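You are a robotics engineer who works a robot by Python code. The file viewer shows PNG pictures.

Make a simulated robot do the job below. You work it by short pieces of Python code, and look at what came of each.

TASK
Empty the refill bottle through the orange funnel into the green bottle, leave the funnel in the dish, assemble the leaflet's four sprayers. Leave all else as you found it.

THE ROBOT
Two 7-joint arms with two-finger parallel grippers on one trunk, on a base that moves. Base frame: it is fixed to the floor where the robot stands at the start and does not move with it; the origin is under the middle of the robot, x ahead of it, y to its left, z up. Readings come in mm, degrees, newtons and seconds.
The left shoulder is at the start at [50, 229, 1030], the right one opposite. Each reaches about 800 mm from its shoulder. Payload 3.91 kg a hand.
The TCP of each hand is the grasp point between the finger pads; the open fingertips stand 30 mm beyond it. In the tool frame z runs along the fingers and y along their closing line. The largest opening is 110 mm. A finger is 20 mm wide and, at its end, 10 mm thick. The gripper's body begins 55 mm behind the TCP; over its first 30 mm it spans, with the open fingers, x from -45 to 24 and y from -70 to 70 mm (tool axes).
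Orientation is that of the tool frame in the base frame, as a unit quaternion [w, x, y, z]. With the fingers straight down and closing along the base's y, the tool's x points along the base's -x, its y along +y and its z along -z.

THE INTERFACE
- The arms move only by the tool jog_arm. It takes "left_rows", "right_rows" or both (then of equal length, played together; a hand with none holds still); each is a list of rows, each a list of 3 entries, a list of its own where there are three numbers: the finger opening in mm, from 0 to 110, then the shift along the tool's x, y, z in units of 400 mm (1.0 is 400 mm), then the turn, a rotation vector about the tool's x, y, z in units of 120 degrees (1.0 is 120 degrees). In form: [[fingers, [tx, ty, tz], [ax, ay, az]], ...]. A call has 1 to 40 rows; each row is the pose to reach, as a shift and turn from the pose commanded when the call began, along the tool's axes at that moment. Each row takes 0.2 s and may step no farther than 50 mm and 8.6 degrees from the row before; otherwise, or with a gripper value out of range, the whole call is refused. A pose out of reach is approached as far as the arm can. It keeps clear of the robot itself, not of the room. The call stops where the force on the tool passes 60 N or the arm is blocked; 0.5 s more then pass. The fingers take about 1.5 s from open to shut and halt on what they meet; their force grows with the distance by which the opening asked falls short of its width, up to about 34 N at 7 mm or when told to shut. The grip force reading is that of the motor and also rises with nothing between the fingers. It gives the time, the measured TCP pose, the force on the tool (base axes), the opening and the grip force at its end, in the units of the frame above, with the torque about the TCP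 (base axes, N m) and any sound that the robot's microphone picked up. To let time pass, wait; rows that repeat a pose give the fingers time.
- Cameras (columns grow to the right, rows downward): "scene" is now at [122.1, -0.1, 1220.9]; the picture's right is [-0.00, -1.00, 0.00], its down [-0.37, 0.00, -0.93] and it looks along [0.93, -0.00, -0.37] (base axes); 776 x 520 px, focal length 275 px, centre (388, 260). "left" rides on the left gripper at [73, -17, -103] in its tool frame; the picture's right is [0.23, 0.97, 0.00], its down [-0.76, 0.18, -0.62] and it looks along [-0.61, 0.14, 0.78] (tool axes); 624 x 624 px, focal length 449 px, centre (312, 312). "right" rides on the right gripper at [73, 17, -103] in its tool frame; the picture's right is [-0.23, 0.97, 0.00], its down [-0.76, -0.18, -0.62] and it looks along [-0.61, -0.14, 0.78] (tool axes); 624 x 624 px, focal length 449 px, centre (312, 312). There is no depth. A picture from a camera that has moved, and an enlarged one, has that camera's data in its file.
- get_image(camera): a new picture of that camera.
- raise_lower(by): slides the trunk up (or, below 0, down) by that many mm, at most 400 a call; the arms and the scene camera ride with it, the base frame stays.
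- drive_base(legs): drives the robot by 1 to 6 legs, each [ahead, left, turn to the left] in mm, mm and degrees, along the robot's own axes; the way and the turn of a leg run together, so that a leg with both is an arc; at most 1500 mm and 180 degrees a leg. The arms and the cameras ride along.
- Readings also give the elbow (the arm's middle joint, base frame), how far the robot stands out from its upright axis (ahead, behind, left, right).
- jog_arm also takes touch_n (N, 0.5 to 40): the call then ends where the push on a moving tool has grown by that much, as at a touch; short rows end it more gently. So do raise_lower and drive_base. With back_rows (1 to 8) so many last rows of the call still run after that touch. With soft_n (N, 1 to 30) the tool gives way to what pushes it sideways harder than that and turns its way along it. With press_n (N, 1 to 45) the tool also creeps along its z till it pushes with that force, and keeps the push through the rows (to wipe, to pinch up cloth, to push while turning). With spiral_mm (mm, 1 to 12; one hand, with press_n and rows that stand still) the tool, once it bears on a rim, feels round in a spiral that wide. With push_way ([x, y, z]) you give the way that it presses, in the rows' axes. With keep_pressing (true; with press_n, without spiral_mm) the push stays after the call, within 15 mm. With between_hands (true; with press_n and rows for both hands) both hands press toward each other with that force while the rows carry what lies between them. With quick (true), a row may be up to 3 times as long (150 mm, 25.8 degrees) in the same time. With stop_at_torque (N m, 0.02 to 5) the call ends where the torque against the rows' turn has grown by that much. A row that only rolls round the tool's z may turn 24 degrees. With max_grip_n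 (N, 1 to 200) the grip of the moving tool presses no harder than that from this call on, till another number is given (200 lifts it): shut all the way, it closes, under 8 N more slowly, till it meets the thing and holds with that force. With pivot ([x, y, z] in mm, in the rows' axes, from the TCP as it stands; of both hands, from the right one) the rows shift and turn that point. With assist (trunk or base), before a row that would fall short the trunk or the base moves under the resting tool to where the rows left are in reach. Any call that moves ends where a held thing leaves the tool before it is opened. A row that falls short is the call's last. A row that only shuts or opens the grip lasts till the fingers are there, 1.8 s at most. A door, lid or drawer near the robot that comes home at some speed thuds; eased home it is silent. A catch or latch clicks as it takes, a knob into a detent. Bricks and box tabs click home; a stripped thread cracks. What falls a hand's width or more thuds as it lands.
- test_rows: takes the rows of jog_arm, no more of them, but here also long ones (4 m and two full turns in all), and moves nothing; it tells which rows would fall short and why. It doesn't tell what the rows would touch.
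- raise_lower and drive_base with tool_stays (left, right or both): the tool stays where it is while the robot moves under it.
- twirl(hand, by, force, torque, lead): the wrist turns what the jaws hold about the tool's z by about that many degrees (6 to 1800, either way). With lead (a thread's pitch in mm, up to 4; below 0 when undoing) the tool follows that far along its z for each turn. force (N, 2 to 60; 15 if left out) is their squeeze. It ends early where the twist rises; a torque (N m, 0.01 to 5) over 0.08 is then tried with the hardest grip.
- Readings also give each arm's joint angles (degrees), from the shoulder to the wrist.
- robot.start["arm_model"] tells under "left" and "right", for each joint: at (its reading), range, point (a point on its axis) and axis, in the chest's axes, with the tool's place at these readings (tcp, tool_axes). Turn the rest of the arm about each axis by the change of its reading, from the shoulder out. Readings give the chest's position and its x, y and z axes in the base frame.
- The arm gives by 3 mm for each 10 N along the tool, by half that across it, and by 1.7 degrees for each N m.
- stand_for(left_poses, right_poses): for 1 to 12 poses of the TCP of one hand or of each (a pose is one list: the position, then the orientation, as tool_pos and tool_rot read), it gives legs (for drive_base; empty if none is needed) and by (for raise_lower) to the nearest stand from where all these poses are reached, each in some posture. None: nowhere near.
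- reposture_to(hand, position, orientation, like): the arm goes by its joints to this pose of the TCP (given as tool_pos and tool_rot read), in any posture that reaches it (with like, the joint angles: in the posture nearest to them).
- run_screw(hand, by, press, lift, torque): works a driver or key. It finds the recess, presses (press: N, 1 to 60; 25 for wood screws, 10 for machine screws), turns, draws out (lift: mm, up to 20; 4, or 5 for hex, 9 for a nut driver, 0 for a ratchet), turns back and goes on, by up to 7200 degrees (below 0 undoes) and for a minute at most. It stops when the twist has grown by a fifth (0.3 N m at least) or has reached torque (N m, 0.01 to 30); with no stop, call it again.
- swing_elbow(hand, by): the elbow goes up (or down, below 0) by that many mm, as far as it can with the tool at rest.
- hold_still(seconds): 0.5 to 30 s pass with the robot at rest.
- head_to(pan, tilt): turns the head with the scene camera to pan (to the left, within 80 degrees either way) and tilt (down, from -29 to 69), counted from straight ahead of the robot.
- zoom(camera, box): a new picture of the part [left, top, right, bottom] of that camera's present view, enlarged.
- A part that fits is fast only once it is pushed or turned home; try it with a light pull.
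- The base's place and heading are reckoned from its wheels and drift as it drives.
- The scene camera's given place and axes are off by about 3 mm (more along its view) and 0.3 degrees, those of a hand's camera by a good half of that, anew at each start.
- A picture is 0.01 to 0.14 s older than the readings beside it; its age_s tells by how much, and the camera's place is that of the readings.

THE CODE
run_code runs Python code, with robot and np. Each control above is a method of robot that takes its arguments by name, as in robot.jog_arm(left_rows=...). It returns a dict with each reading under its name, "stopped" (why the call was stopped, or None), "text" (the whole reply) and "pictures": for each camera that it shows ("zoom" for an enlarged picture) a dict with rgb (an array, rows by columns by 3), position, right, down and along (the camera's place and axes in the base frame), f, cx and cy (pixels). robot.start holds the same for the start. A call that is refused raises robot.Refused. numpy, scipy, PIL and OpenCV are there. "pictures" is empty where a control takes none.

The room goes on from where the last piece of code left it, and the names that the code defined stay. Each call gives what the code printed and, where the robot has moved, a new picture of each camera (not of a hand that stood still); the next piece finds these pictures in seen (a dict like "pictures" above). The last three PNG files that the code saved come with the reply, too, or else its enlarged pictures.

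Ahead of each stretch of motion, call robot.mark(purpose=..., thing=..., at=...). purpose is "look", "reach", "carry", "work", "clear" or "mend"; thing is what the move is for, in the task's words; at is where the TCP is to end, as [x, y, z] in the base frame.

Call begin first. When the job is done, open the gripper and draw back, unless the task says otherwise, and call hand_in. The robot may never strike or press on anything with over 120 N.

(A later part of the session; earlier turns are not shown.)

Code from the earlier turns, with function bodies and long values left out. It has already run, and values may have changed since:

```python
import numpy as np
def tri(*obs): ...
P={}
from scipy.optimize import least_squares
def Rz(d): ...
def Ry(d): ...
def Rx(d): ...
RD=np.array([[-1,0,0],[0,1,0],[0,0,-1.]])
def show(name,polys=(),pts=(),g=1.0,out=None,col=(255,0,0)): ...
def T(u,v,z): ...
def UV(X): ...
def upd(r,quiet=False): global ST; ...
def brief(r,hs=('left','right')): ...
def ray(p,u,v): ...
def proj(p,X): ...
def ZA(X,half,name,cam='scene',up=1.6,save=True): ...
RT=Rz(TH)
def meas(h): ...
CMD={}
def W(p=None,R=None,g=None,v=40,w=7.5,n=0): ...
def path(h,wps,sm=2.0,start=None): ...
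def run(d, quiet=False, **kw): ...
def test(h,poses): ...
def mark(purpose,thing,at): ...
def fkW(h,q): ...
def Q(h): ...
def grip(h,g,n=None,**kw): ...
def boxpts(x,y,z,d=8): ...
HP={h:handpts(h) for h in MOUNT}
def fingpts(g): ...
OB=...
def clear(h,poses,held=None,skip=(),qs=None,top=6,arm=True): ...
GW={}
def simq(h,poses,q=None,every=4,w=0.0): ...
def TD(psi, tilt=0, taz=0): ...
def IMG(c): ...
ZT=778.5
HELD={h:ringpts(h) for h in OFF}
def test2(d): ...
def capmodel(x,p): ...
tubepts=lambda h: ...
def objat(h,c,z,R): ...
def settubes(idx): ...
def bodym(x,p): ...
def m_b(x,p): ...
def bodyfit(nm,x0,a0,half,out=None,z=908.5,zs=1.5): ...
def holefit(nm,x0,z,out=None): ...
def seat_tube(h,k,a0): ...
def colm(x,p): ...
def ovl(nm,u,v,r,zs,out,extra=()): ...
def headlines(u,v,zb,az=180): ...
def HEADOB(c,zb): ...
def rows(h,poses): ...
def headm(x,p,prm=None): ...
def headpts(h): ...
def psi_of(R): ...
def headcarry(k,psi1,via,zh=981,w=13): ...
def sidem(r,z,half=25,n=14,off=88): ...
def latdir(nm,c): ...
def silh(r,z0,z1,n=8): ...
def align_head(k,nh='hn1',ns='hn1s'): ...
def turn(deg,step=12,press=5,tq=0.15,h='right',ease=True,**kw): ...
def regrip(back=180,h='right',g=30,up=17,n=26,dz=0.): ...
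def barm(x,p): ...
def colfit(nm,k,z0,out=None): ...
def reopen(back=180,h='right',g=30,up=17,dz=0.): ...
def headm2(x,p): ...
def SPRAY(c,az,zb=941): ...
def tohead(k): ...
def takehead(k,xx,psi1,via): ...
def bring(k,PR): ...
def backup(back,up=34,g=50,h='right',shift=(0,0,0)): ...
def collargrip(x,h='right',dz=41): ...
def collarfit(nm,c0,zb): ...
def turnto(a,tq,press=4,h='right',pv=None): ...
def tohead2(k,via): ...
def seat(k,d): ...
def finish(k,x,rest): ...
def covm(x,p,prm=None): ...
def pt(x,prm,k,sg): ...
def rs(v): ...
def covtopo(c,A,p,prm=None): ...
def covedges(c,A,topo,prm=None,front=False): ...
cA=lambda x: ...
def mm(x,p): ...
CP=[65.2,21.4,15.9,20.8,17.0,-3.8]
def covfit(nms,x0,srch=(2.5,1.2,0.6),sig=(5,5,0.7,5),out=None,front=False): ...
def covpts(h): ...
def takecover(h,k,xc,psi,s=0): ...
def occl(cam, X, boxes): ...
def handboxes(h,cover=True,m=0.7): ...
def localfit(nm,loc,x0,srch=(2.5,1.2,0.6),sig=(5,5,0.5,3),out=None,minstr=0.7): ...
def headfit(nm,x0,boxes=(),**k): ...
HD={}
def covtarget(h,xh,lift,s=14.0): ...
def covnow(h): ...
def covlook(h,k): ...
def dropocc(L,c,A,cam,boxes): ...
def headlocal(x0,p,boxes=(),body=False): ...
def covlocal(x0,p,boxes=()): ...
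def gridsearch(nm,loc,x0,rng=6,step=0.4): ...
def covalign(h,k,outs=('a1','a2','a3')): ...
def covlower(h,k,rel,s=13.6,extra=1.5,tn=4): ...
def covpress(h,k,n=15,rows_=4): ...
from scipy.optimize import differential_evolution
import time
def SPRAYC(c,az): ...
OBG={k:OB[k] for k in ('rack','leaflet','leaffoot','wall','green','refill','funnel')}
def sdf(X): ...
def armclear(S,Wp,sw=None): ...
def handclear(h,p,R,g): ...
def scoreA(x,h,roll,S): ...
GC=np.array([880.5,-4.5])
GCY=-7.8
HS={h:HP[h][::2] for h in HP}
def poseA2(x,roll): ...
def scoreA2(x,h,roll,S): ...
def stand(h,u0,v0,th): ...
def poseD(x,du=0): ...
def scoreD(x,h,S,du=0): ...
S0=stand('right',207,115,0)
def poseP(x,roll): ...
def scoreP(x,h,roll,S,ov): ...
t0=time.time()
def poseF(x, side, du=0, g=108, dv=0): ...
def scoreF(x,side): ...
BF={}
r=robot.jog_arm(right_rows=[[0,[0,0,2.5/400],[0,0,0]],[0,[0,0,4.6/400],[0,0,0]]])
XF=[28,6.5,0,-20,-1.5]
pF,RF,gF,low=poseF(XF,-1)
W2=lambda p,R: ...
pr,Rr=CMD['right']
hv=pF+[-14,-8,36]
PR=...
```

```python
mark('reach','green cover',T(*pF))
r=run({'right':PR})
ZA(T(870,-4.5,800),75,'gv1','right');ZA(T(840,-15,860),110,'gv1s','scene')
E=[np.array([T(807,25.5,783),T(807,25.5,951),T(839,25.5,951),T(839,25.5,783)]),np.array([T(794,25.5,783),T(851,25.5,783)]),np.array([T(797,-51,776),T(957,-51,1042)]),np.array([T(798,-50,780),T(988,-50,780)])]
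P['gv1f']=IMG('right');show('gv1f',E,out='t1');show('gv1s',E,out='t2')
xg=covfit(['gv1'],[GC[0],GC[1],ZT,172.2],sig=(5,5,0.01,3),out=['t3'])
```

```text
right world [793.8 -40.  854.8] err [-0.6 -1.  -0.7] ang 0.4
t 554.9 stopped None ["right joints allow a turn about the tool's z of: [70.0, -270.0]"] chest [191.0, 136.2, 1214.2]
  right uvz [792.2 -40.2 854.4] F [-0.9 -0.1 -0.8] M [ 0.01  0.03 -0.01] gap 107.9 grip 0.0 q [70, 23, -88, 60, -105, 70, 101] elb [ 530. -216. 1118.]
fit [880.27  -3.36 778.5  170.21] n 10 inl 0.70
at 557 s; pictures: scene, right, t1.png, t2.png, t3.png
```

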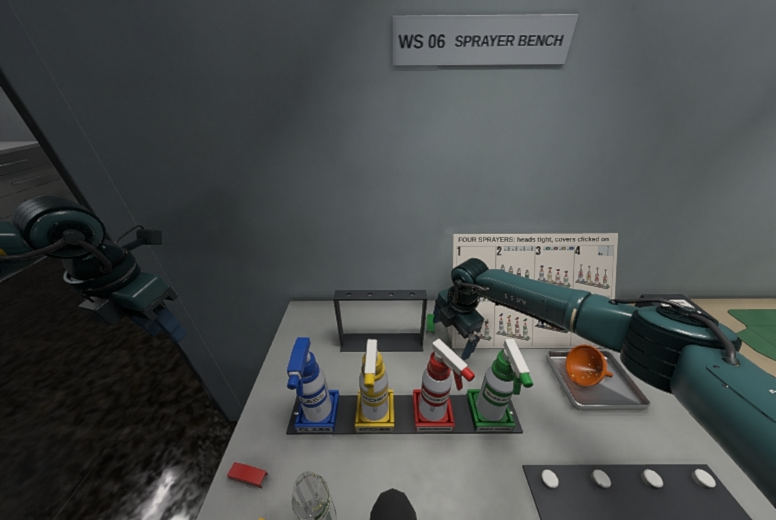

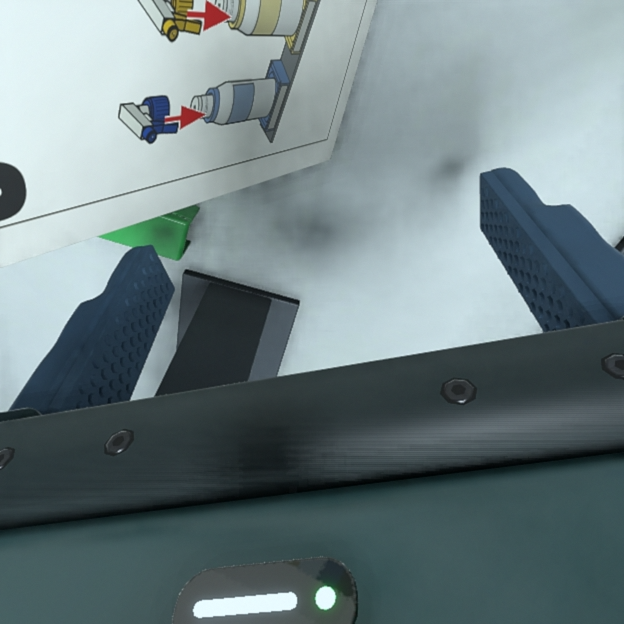

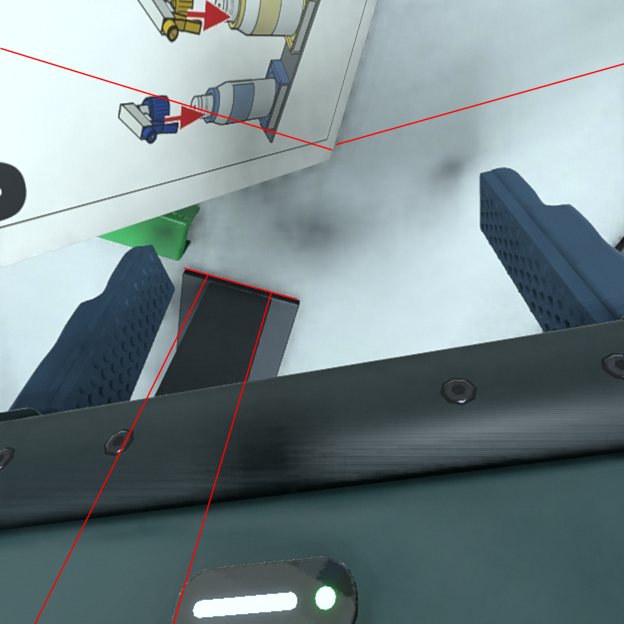

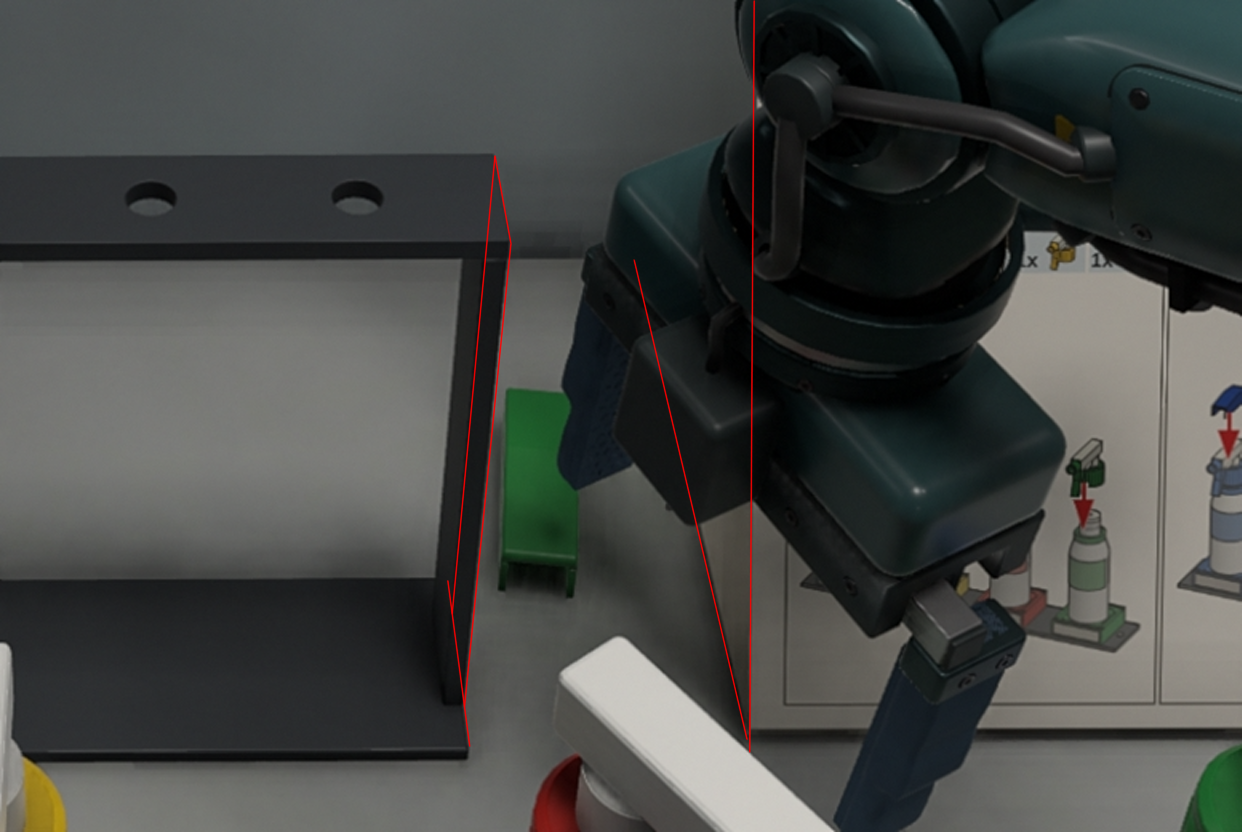

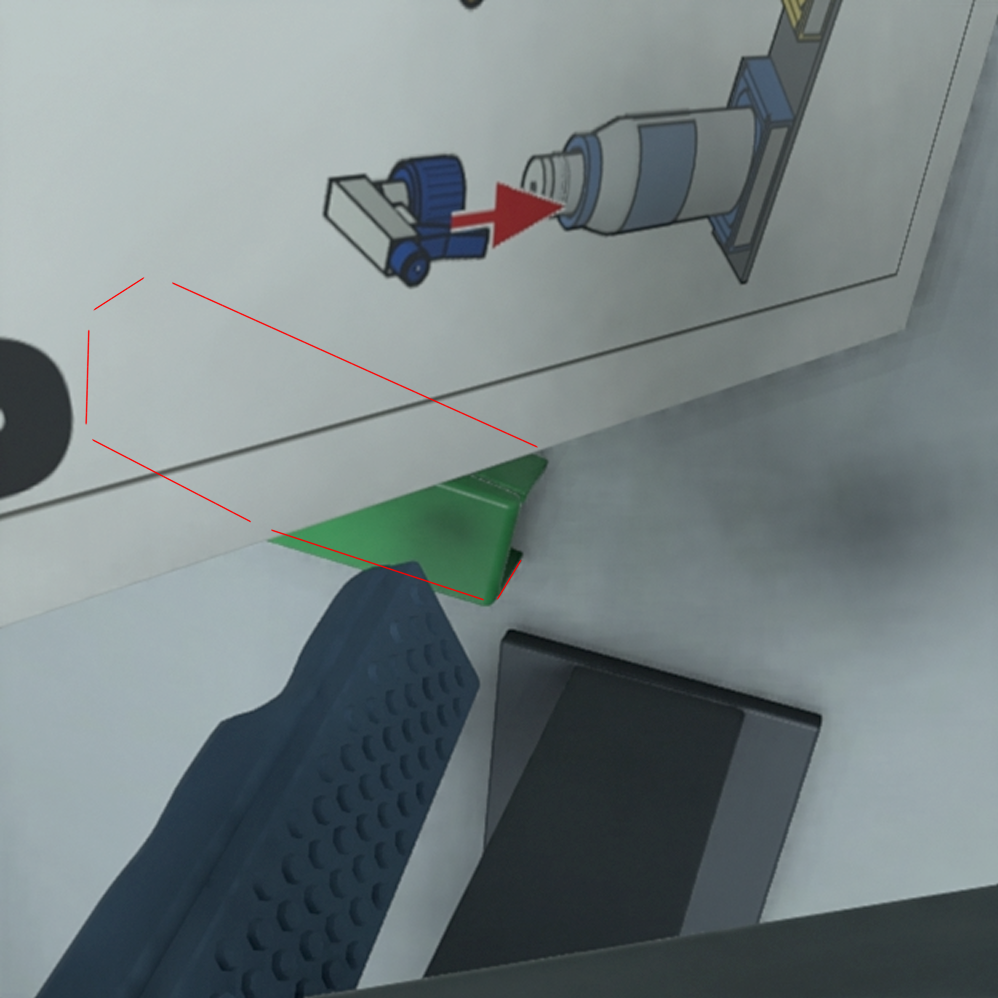

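```python
def onleaf(p,u,v):
    o,dd_=ray(P[p],u,v);n=RT@np.array([0.856,0,-0.517]);c=T(879,-261,908)-n*2.5;return UV(o+dd_*((c-o)@n)/(dd_@n))
print([onleaf('gv1f',u,v).round(1) for u,v in ((330,160),(195,205),(100,237),(2,266))])
XF=[28,6.5,0,-21,-2.5];pF,RF,gF,low=poseF(XF,-1);print(pF,handclear('right',pF,RF,gF))
PR=path('right',[W(T(*(pF+[-1,-1,12])),R=RT@RF,v=5),W(T(*(pF-[0,0,3.0])),v=3)],sm=1.5)
print([round(float(handclear('right',UV(p),RT.T@R,g))) for p,R,g in PR])
vmax=max(onleaf('gv1f',u,v)[1] for u,v in ((195,205),(100,237),(2,266)))
if vmax<-45:
    r=run({'right':PR},touch_n=3)
    ZA(T(865,-4.5,800),60,'gv2','right');ZA(T(850,-10,810),70,'gv2s','scene')
```

```text
[array([797.7, -45.2, 778.2]), array([834.1, -44.3, 838.5]), array([849.9, -43.9, 864.7]), array([861.7, -44.5, 884.2])]
[807.23 -31.84 819.43] 14.025898
[20, 19, 18, 17, 16, 15, 15, 15, 14, 14, 14, 14, 14]
at 557 s; pictures: none, as the robot has not moved
```

```python
X,e=tri((P['gv1s'],750,729),(P['gv1'],906,329));print('corner',UV(X).round(1),e)
X,e=tri((P['gv1s'],469,750),(P['gv1'],819,727));print('rack base corner',UV(X).round(1),e)
X,e=tri((P['gv1s'],574,597),(P['gv1'],547,459));print('cover corner',UV(X).round(1),e, np.r_[GC,ZT]+Rz(GCY)@[-32.6,-10.7,0])
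# edge as the cut of the two viewing planes
def plane(p,a,b):
    o,d1=ray(P[p],*a);_,d2=ray(P[p],*b);n=np.cross(d1,d2);return n/np.linalg.norm(n),o
n1,o1=plane('gv1',(906,329),(0,628));n2,o2=plane('gap_s',(833,784),(839,250))
for z in (785,830,880,930):
    print(UV(np.linalg.solve(np.array([n1,n2,[0,0,1]]),[n1@o1,n2@o2,z])).round(1),'model u %.1f'%(879-2.9+(z-908)*0.604))
```

```text
corner [797.3 -49.1 786.2] [0.87, 0.87]
rack base corner [791.9  26.5 785.1] [0.67, 0.67]
cover corner [846.4  -9.6 781.8] [0.6, 0.6] [846.75 -10.68 778.5 ]
[795.5 -49.6 785. ] model u 801.8
[821.8 -49.7 830. ] model u 829.0
[851.  -49.8 880. ] model u 859.2
[880.3 -50.  930. ] model u 889.4
at 557 s; pictures: none, as the robot has not moved
```

```python
lf0,rk0=OB['leaflet'],OB['rack']
OB['leaflet']=lambda X: lf0(X-[-7.5,1.5,0]);OB['rack']=lambda X: rk0(X-[-1.5,0.7,1.5])
def hc2(p,R,g,det=False):
    X=np.vstack([HP['right'],fingpts(g),boxpts((-8,8),(-g/2-16,g/2+16),(-72,-55),6)])@R.T+p
    d={k:float(OB[k](X).min()) for k in ('leaflet','rack','green','red')}
    return {k:round(v,1) for k,v in d.items()} if det else min(d.values())
def sc(x):
    p,R,g,low=poseF(x,-1);return hc2(p,R,g)-max(0,4-low)*2-max(0,np.linalg.norm(p-190*R[:,2]-np.r_[S0,1213])-590)*0.5
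for sb in ((-25,-24),(-22,-21)):
    r_=differential_evolution(lambda x:-sc(x),[(10,45),(5.5,7),(-8,8),sb,(-3,3)],popsize=10,maxiter=25,seed=2,polish=False,tol=0)
    p,R,g,low=poseF(r_.x,-1);print(r_.x.round(1),p.round(1),hc2(p,R,g,True),round(low,1))
print(hc2(pF,RF,gF,True))
```

```text
[ 26.    6.1   0.9 -24.8  -2.9] [802.9 -30.3 819.5] {'leaflet': 14.9, 'rack': 14.8, 'green': 74.5, 'red': 92.5} 4.2
[ 27.9   6.2  -0.5 -21.8  -2.9] [806.4 -31.8 819.7] {'leaflet': 14.3, 'rack': 14.4, 'green': 77.2, 'red': 96.0} 4.3
{'leaflet': 13.5, 'rack': 14.5, 'green': 78.0, 'red': 97.3}
at 557 s; pictures: none, as the robot has not moved
```

```python
XF=[27.5,6.3,0,-22,-2.5];pF,RF,gF,low=poseF(XF,-1);print(pF,hc2(pF,RF,gF,True))
PR=path('right',[W(T(*(pF+[-1,-1,12])),R=RT@RF,v=5),W(T(*(pF-[0,0,3.0])),v=3)],sm=1.5)
r=run({'right':PR},touch_n=3)
ZA(T(865,-4.5,800),60,'gv2','right');ZA(T(850,-10,810),70,'gv2s','scene')
```

```text
[806.07 -31.21 819.5 ] {'leaflet': 14.2, 'rack': 14.1, 'green': 77.1, 'red': 95.7}
right world [805.8 -32.2 821.4] err [-0.3 -1.   4.9] ang 0.5
t 561.8 stopped stopped in row 11 (right hand): the force on the tool changed by as much as was asked; the commanded pose now lies on the row's line, as far along as the tool got ["right joints allow a turn about the tool's z of: [80.0, -270.0]", "stopped in row 11 (right hand): the force on the tool changed by as much as was asked; the commanded pose now lies on the row's line, as far along as the tool got"] chest [190.9, 136.2, 1214.1]
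  right uvz [804.7 -32.5 820.9] F [0.1 0.3 0.6] M [ 0.03 -0.07  0.  ] gap 108.0 grip 0.1 q [68, 17, -88, 49, -105, 67, 97] elb [ 536. -188. 1100.]
at 563 s; pictures: scene, right, gv2.png, gv2s.png
```

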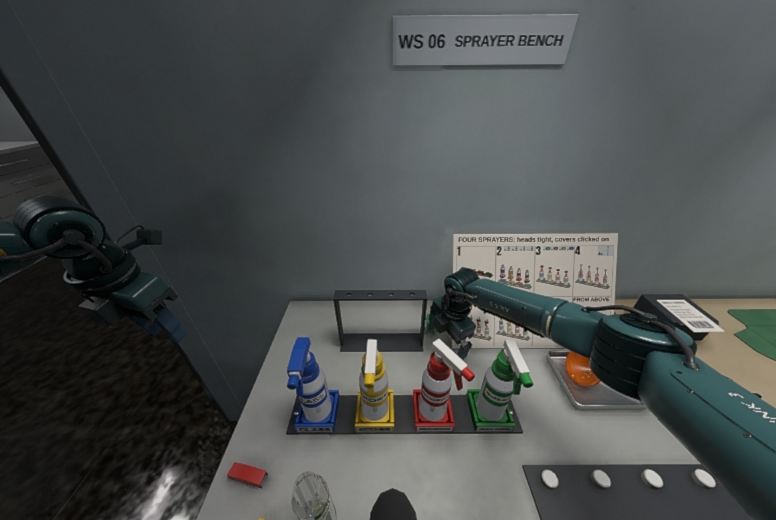

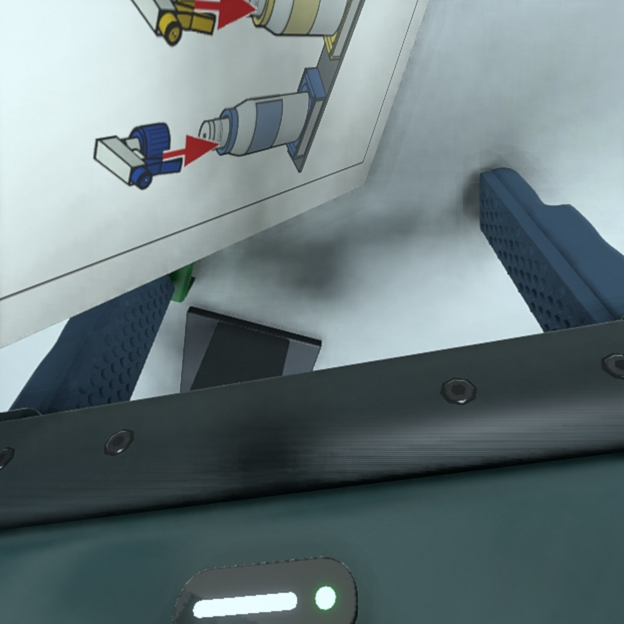

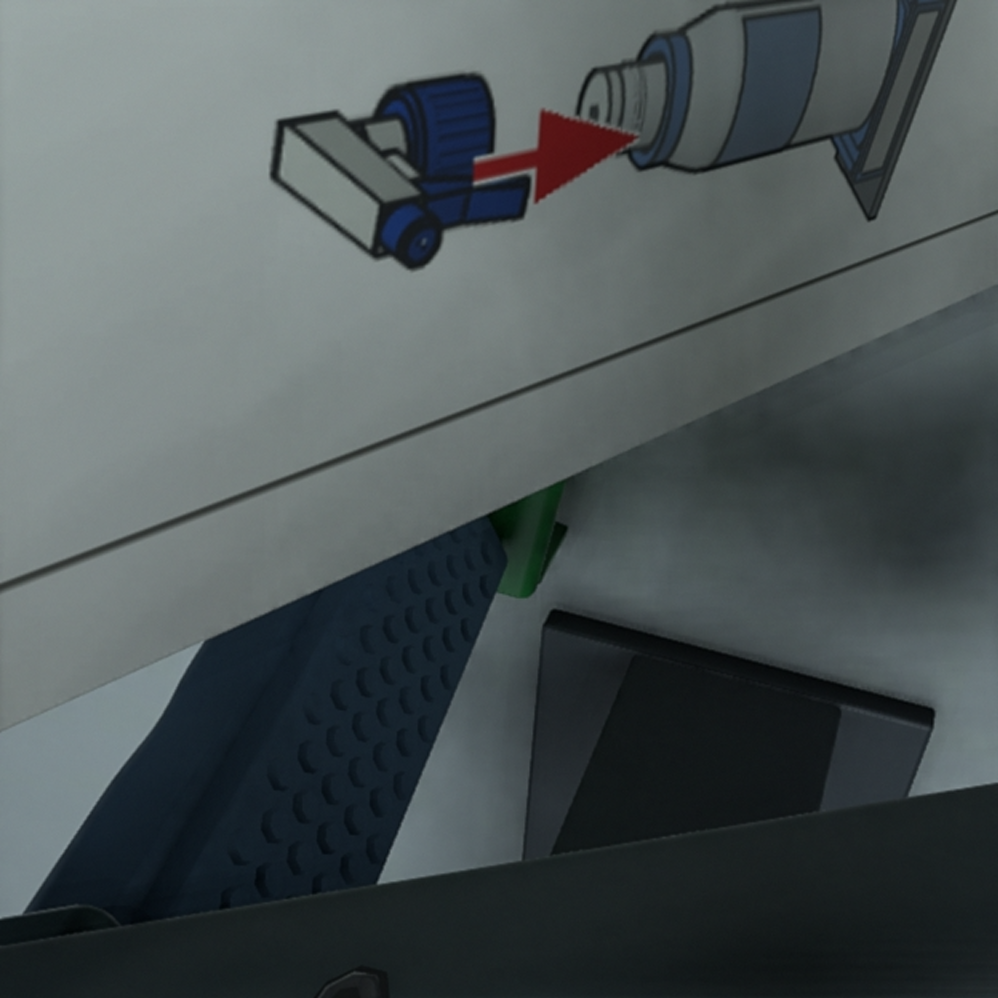

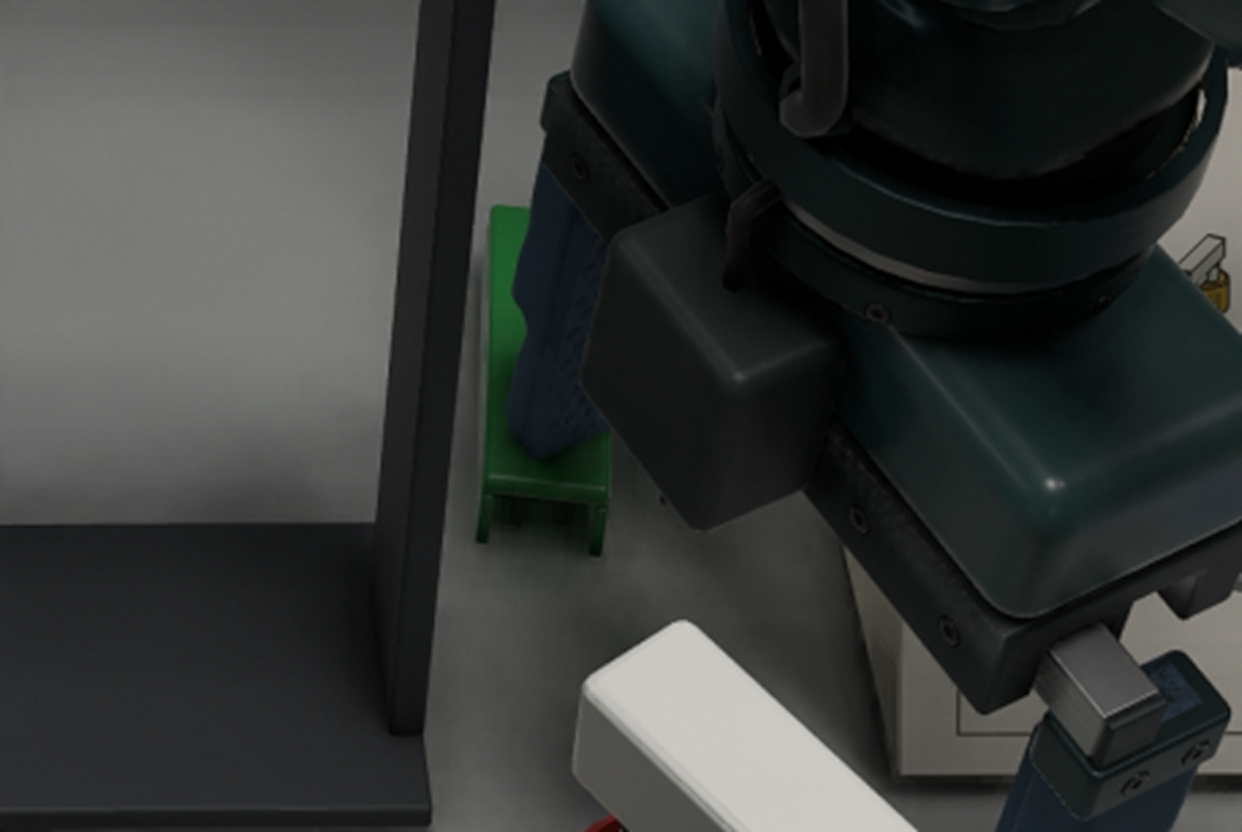

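```python
def elbows(Wp,S=None):
    S=UV(fkW('right',Q('right'))[2][1]) if S is None else S
    dv=Wp-S;dd=np.linalg.norm(dv);n=dv/dd;a=(310**2-300**2+dd**2)/(2*dd);rr=np.sqrt(max(310**2-a*a,1))
    up=np.array([0,0,1.])-n*n[2];up/=np.linalg.norm(up);sd=np.cross(n,up);o=[]
    for s in (0,20,40,60,80,100):
        E=S+n*a+rr*(up*np.cos(np.radians(s))+sd*np.sin(np.radians(s)));t=np.linspace(0,1,30)[:,None];X=E+(Wp-E)*t
        o.append((s,int(E[2]),int(min((OB[k](X)-(62-17*np.minimum(1,t[:,0]*2.5))).min() for k in ('green','red')))))
    return o
p,R=meas('right');W0=UV(p-190*R[:,2]);print(W0)
for du in (0,-30,-60,-90): print(du,elbows(W0+[du,10,0]))
for u in (780,765,750,735):
    Wg=np.array([u,0,1001.]);print('grasp',u,elbows(Wg),[hc2(np.array([u,v_,811.]),RT.T@TD(ps),34,True) for v_,ps in ((-5,-5),(-15,0))])
```

```text
[ 786.1   -42.21 1010.2 ]
0 [(0, 1207, 62), (20, 1201, 57), (40, 1184, 50), (60, 1158, 39), (80, 1127, 25), (100, 1093, 8)]
-30 [(0, 1236, 54), (20, 1228, 49), (40, 1206, 42), (60, 1173, 31), (80, 1131, 17), (100, 1088, 0)]
-60 [(0, 1257, 40), (20, 1248, 36), (40, 1222, 29), (60, 1183, 19), (80, 1135, 7), (100, 1084, -8)]
-90 [(0, 1273, 24), (20, 1264, 21), (40, 1235, 15), (60, 1191, 6), (80, 1138, -4), (100, 1081, -17)]
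grasp 780 [(0, 1198, 53), (20, 1192, 58), (40, 1176, 48), (60, 1151, 35), (80, 1121, 19), (100, 1089, 3)] [{'leaflet': -1.8, 'rack': 0.5, 'green': 95.7, 'red': 78.1}, {'leaflet': -1.2, 'rack': 3.5, 'green': 89.5, 'red': 77.8}]
grasp 765 [(0, 1214, 48), (20, 1207, 53), (40, 1188, 47), (60, 1159, 32), (80, 1124, 16), (100, 1086, -1)] [{'leaflet': 4.3, 'rack': 15.2, 'green': 81.8, 'red': 63.1}, {'leaflet': 1.0, 'rack': 18.5, 'green': 76.7, 'red': 63.1}]
grasp 750 [(0, 1227, 41), (20, 1220, 45), (40, 1198, 44), (60, 1166, 29), (80, 1126, 12), (100, 1084, -6)] [{'leaflet': 17.1, 'rack': 28.7, 'green': 67.5, 'red': 48.1}, {'leaflet': 13.9, 'rack': 33.5, 'green': 64.5, 'red': 48.5}]
grasp 735 [(0, 1238, 33), (20, 1230, 36), (40, 1207, 38), (60, 1172, 25), (80, 1128, 8), (100, 1082, -10)] [{'leaflet': 29.8, 'rack': 36.4, 'green': 53.4, 'red': 33.2}, {'leaflet': 26.7, 'rack': 40.4, 'green': 53.3, 'red': 34.1}]
at 565 s; pictures: none, as the robot has not moved
```

```python
mark('work','green cover',CMD['right'][0]+T(-90,20,0))
r=robot.swing_elbow(hand='right',by=95);upd(r,True);CMD['right']=meas('right');brief(r,['right']);print(UV(CMD['right'][0]))
ZA(T(850,-10,810),70,'gv2s','scene')
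```

```text
t 567.1 stopped None [] chest [191.6, 137.1, 1212.0]
  right uvz [804.6 -32.7 821.3] F [0.1 0.3 1. ] M [ 0.02 -0.05  0.01] gap 107.9 grip 0.1 q [89, 6, -146, 49, -46, 44, 89] elb [ 565. -136. 1194.]
[806.19 -32.13 821.18]
at 567 s; pictures: scene, gv2s.png
```

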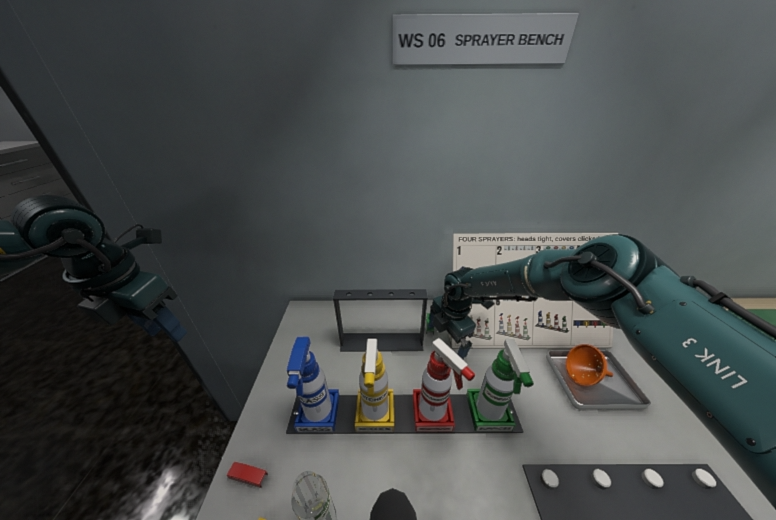

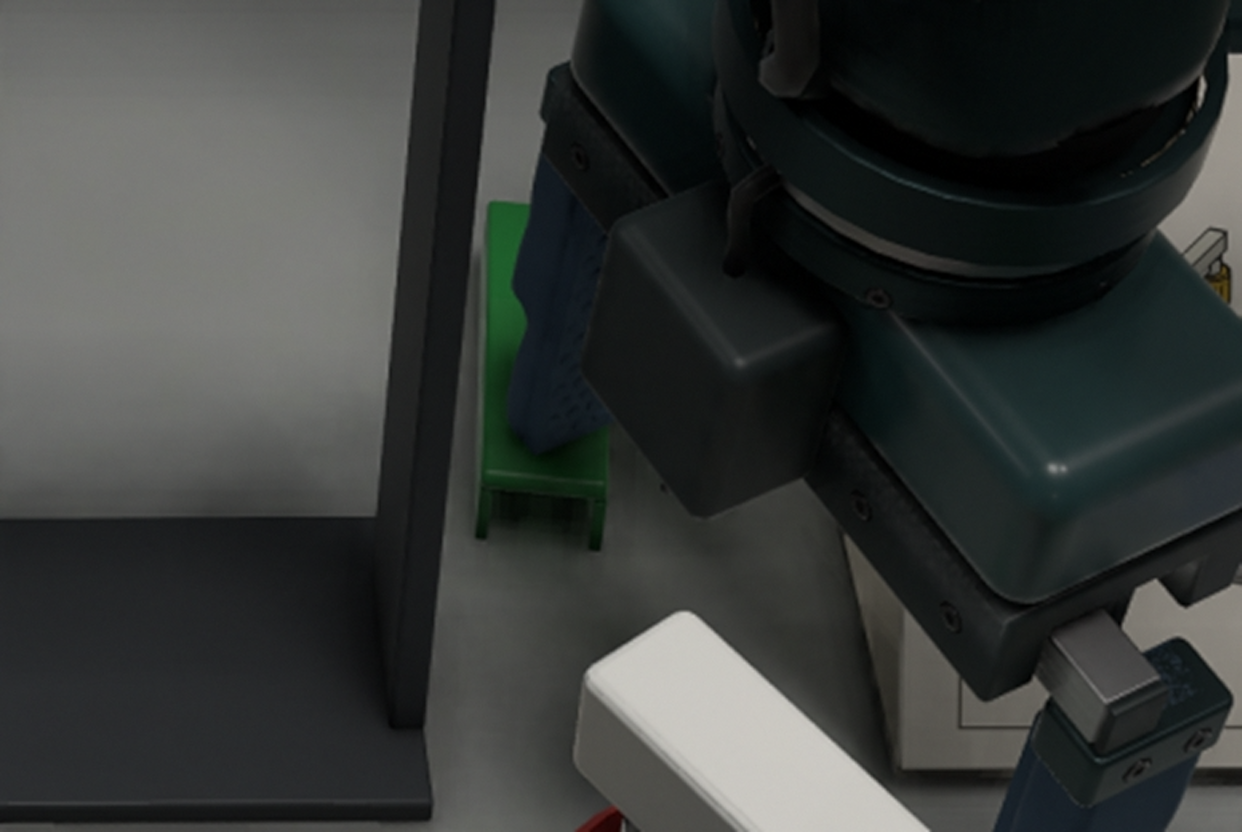

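```python
p,R=CMD['right']
PR=path('right',[W(p,n=2),W(p+T(-45,-1,0),v=6)],sm=1.5)
r=run({'right':PR},press_n=4)
ZA(T(820,-4.5,800),60,'gv3','right');ZA(T(820,-10,810),70,'gv3s','scene')
```

```text
right world [762.  -33.5 818.4] err [ 0.9 -0.4 -2.8] ang 0.5
t 572.6 stopped None ["right joints allow a turn about the tool's z of: [70.0, -280.0]"] chest [191.4, 137.2, 1212.0]
  right uvz [760.9 -33.5 819.3] F [ 1.5 -0.3  5.4] M [ 0.11 -0.34 -0.05] gap 108.4 grip 0.8 q [95, 10, -148, 67, -55, 36, 102] elb [ 565. -160. 1221.]
at 574 s; pictures: scene, right, gv3.png, gv3s.png
```

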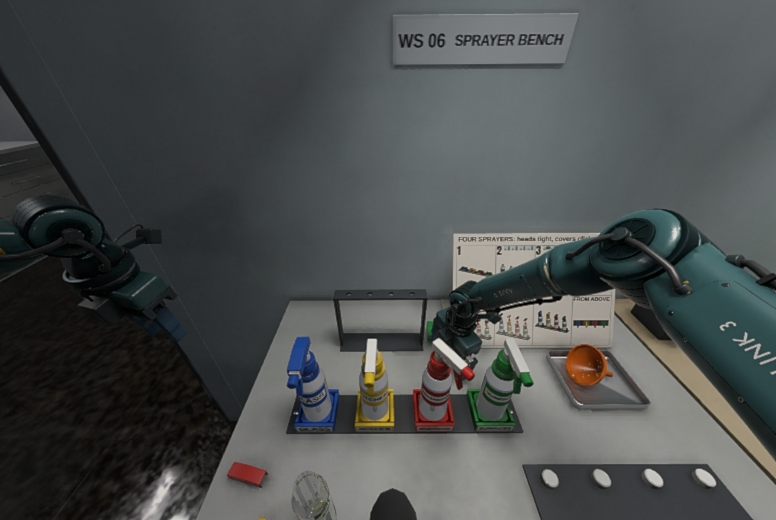

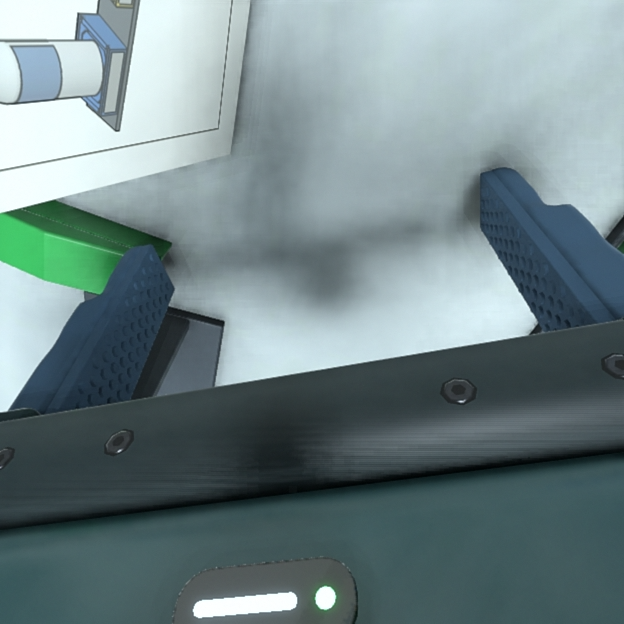

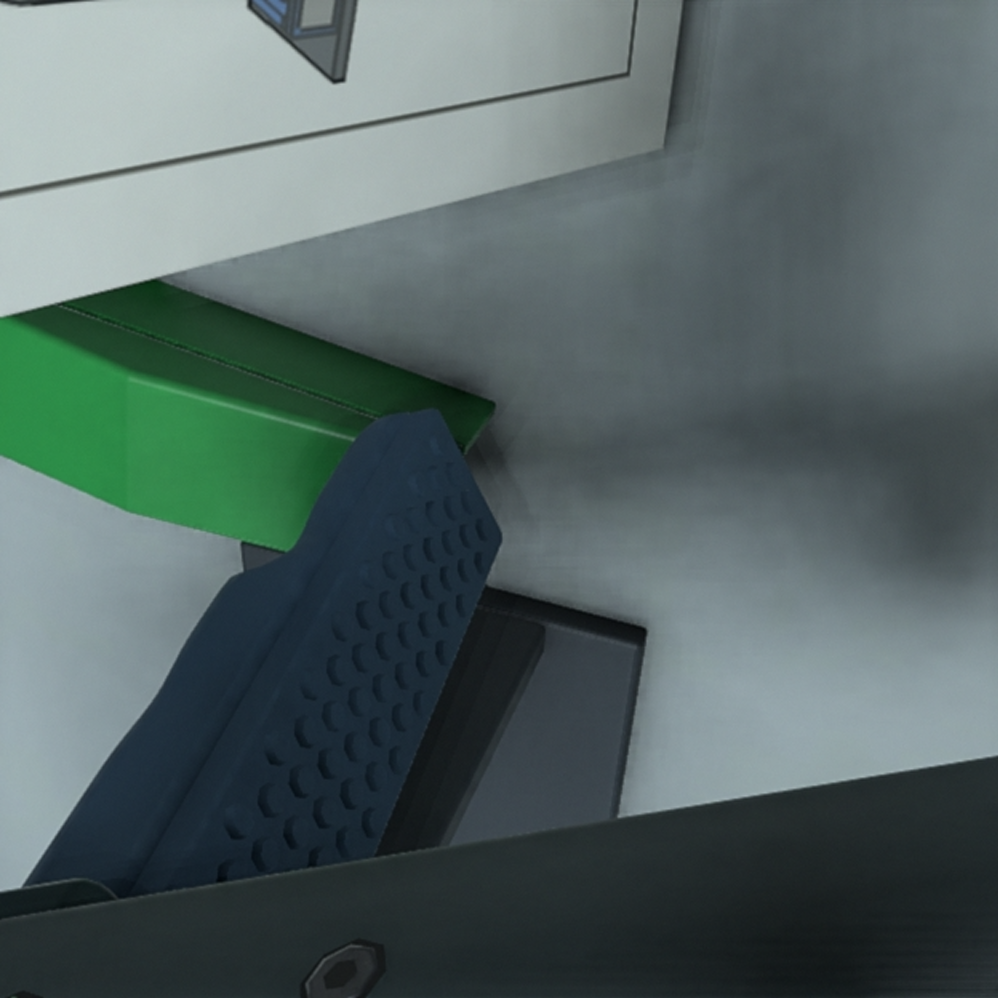

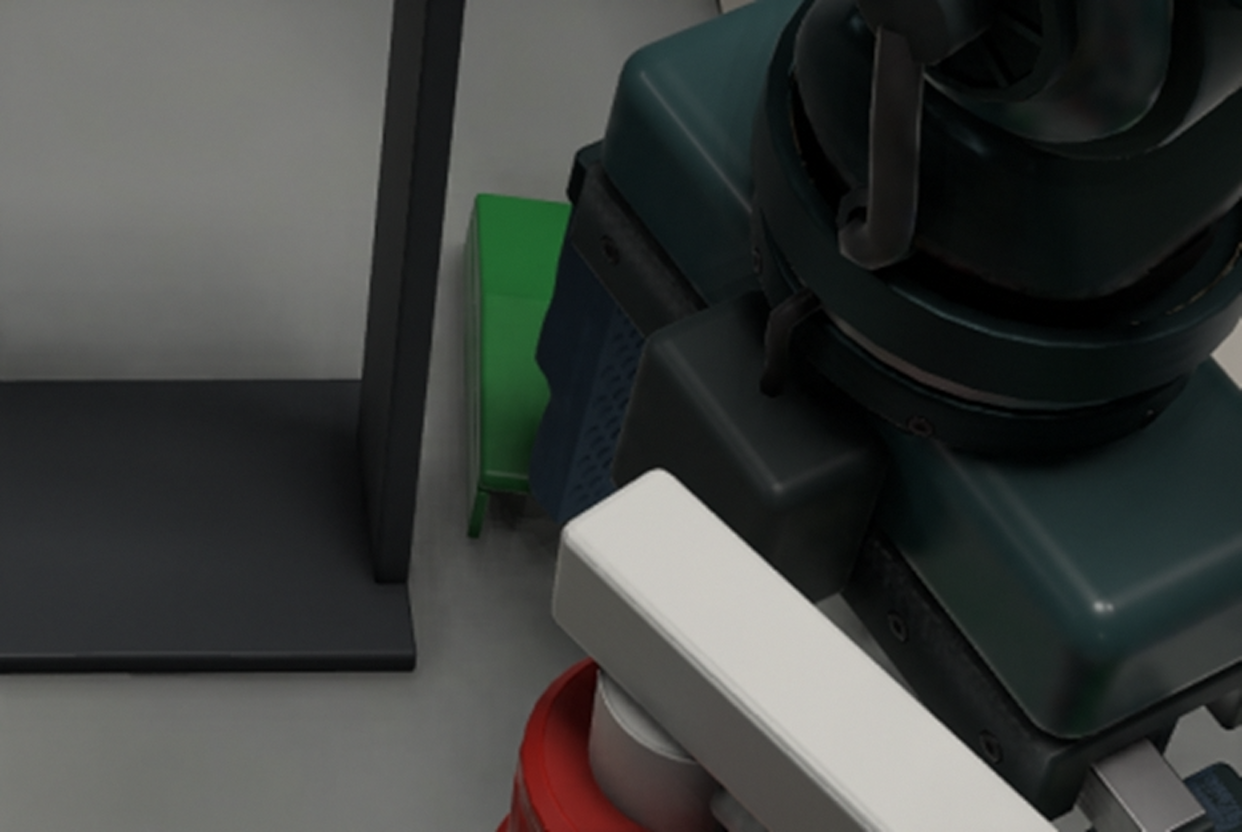

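```python
def cA6(x): return T(x[0],x[1],x[2]),RT@Rz(x[3])@Ry(x[4])@Rx(x[5])
L_,W_,hf,hr,hb,xr=CP;l=L_/2;w=W_/2
pk=[('gv3',(l,w,0),495,402),('gv3',(xr,w-.7,hr),128,376),('gv3',(xr,-w,hr-.3),128,511),('gv3s',(l,-w+1,0),474,538),('gv3s',(-l+.3,-w+.5,hb-.3),477,195),('gv3s',(l,-w+.5,hf-1),484,480),('gv3s',(xr,-w+.5,hr),483,294)]
def rs(x):
    c,A=cA6(x);return np.concatenate([proj(P[n],c+A@X)-[a,b] for n,X,a,b in pk])
s=least_squares(rs,[850,-4,ZT,172,0,0]);print(s.x.round(1),s.fun.round(0))
p,R=meas('right');ya=R[:,1]*np.sign(R[:,1]@T(1,0,0));print('far finger inner tip',UV(p+30*R[:,2]+54*ya+10*R[:,0]).round(1),UV(p+30*R[:,2]+54*ya-10*R[:,0]).round(1))
```

```text
[849.1   0.5 779.7 174.2  -1.1  -5.4] [ 1.  1. -4. -2. -4.  3. -2.  3.  1.  2.  0.  2.  2.  4.]
far finger inner tip [817.4 -16.5 795.1] [808.3   1.3 795.1]
at 576 s; pictures: none, as the robot has not moved
```

```python
t0=time.time();OBG['leaflet']=OB['leaflet'];OBG['rack']=OB['rack'];OBG['red']=OB['red']
gu=np.arange(480,1010,3.);gv=np.arange(-260,170,3.);gz=np.arange(776,1160,3.)
G=np.stack(np.meshgrid(gu,gv,gz,indexing='ij'),-1).reshape(-1,3);SD=np.full(len(G),1e3,np.float32)
for i in range(0,len(G),500000): SD[i:i+500000]=np.min([OBG[k](G[i:i+500000]) for k in ('rack','leaflet','leaffoot','green','red','yellow')],0)
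SD=SD.reshape(len(gu),len(gv),len(gz));del G
GC=np.array([849.,1.]);GCY=-5.8
def scoreA3(x,roll):
    p,R,g,hi=poseA2(x[:5],roll);Wp=p-190*R[:,2];S=np.r_[S0,1213]
    return min(sdf(HS['right']@R.T+p).min(),sdf(fingpts(g)@R.T+p).min()+3,armclear(S,Wp)-8)-max(0,np.linalg.norm(Wp-S)-592)*0.5-max(0,hi-9)*2-max(0,g-108)
for roll in (0,180):
  for yb in ((-45,0),(0,45)):
    r_=differential_evolution(lambda x:-scoreA3(x,roll),[(45,100),(-14,14),yb,(-24,10),(-15,15)],popsize=14,maxiter=40,seed=2,polish=False,tol=0)
    p,R,g,hi=poseA2(r_.x,roll);print(roll,r_.x.round(0),'score %.1f g %.0f hi %.0f'%(-r_.fun,g,hi),hc2(p,R,g,True),'wrist',(p-190*R[:,2]).round(0),round(time.time()-t0))
def poseH(x,side=-1):
    az,t1,t2,e=x;R=Rz(az)@Ry(-t1)@Rx(t2)@(RT.T@TD(90*side));ya=R[:,1]*np.sign(R[:,1]@Rz(az)[:,0]);xl=R[:,0]*np.sign(R[:,0]@Rz(az)[:,1]);g=108
    t=np.r_[GC,ZT+9]+Rz(GCY)@[32.6+3,e,0];p=t-R[:,2]*30-ya*g/2-xl*10
    return p,R,g,(fingpts(g)@R.T+p)[:,2].min()-ZT
def sh(x):
    p,R,g,low=poseH(x);return sdf(HS['right']@R.T+p).min()-max(0,2.5-low)*2-max(0,np.linalg.norm(p-190*R[:,2]-np.r_[S0,1213])-592)*0.5
r_=differential_evolution(lambda x:-sh(x),[(0,50),(-4,4),(-10,10),(-4,6)],popsize=12,maxiter=30,seed=2,polish=False,tol=0)
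p,R,g,low=poseH(r_.x);print('hook',r_.x.round(1),p.round(0),hc2(p,R,g,True),low)
```

```text
0 [ 55.  -7.  -0. -20.   9.] score 3.0 g 50 hi 8 {'leaflet': 19.1, 'rack': -0.0, 'green': 57.8, 'red': 1.2} wrist [708.   4. 969.] 23
0 [ 51.  -5.  25. -16.  14.] score 6.0 g 72 hi 9 {'leaflet': 4.9, 'rack': 3.0, 'green': 24.9, 'red': 11.5} wrist [707. -42. 960.] 29
180 [ 57.  -6.  -0. -24.   9.] score 1.8 g 50 hi 7 {'leaflet': 20.1, 'rack': 1.4, 'green': 60.8, 'red': 14.4} wrist [708.   7. 972.] 36
180 [ 59.  -5.  22. -23.  14.] score 6.0 g 71 hi 9 {'leaflet': 9.1, 'rack': 3.0, 'green': 45.4, 'red': 42.4} wrist [722. -29. 977.] 42
hook [ 7.5  3.   0.7 -3.9] [830. -24. 814.] {'leaflet': 5.1, 'rack': 5.2, 'green': 102.1, 'red': 100.4} 2.501683665768496
at 576 s; pictures: none, as the robot has not moved
```

```python
p,R=meas('right');CMD['right']=(p,R)
tg=np.array([810.0,-30.6,823.2]);print(hc2(tg,RF,108,True))
mark('reach','green cover',T(*tg))
PR=path('right',[W(p+[0,0,14],v=8),W(T(*(tg+[-2,-1,12])),R=RT@RF,v=14),W(T(*(tg+[0,0,8])),v=5)],sm=1.5)
print([round(hc2(UV(p_),RT.T@R_,g_)) for p_,R_,g_ in PR])
r=run({'right':PR})
ZA(T(845,0,795),50,'gv4','right');ZA(T(845,-10,810),70,'gv4s','scene')
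p,R=meas('right');ya=R[:,1]*np.sign(R[:,1]@T(1,0,0));print('far finger inner tip',UV(p+30*R[:,2]+54*ya+10*R[:,0]).round(1),UV(p+30*R[:,2]+54*ya-10*R[:,0]).round(1),hc2(UV(p),RT.T@R,108,True))
x0=[849,1,ZT,174];xg=localfit('gv4s',covlocal(x0,P['gv4s'],handboxes('right',False,2)),x0,srch=(3,1.5,0.7),sig=(5,5,0.01,5),out='t1')
```

```text
{'leaflet': 14.1, 'rack': 11.6, 'green': 81.4, 'red': 98.7}
[18, 18, 16, 16, 15, 14, 12, 12]
right world [810.5 -29.9 828.9] err [ 0.5  0.7 -2.3] ang 0.5
t 580.1 stopped None ["right joints allow a turn about the tool's z of: [80.0, -260.0]"] chest [191.7, 136.6, 1212.0]
  right uvz [809.2 -30.3 829.7] F [ 0.9  0.3 -0.6] M [-0.05 -0.03 -0.02] gap 107.7 grip 0.1 q [84, 11, -128, 47, -66, 52, 94] elb [ 560. -159. 1169.]
far finger inner tip [865.4 -12.5 804.6] [856.2   5.3 804.7] {'leaflet': 15.6, 'rack': 10.5, 'green': 82.6, 'red': 99.5}
fit [849.33  -2.34 778.5  170.92] n 60 inl 0.62
at 582 s; pictures: scene, right, gv4.png, gv4s.png, t1.png
```

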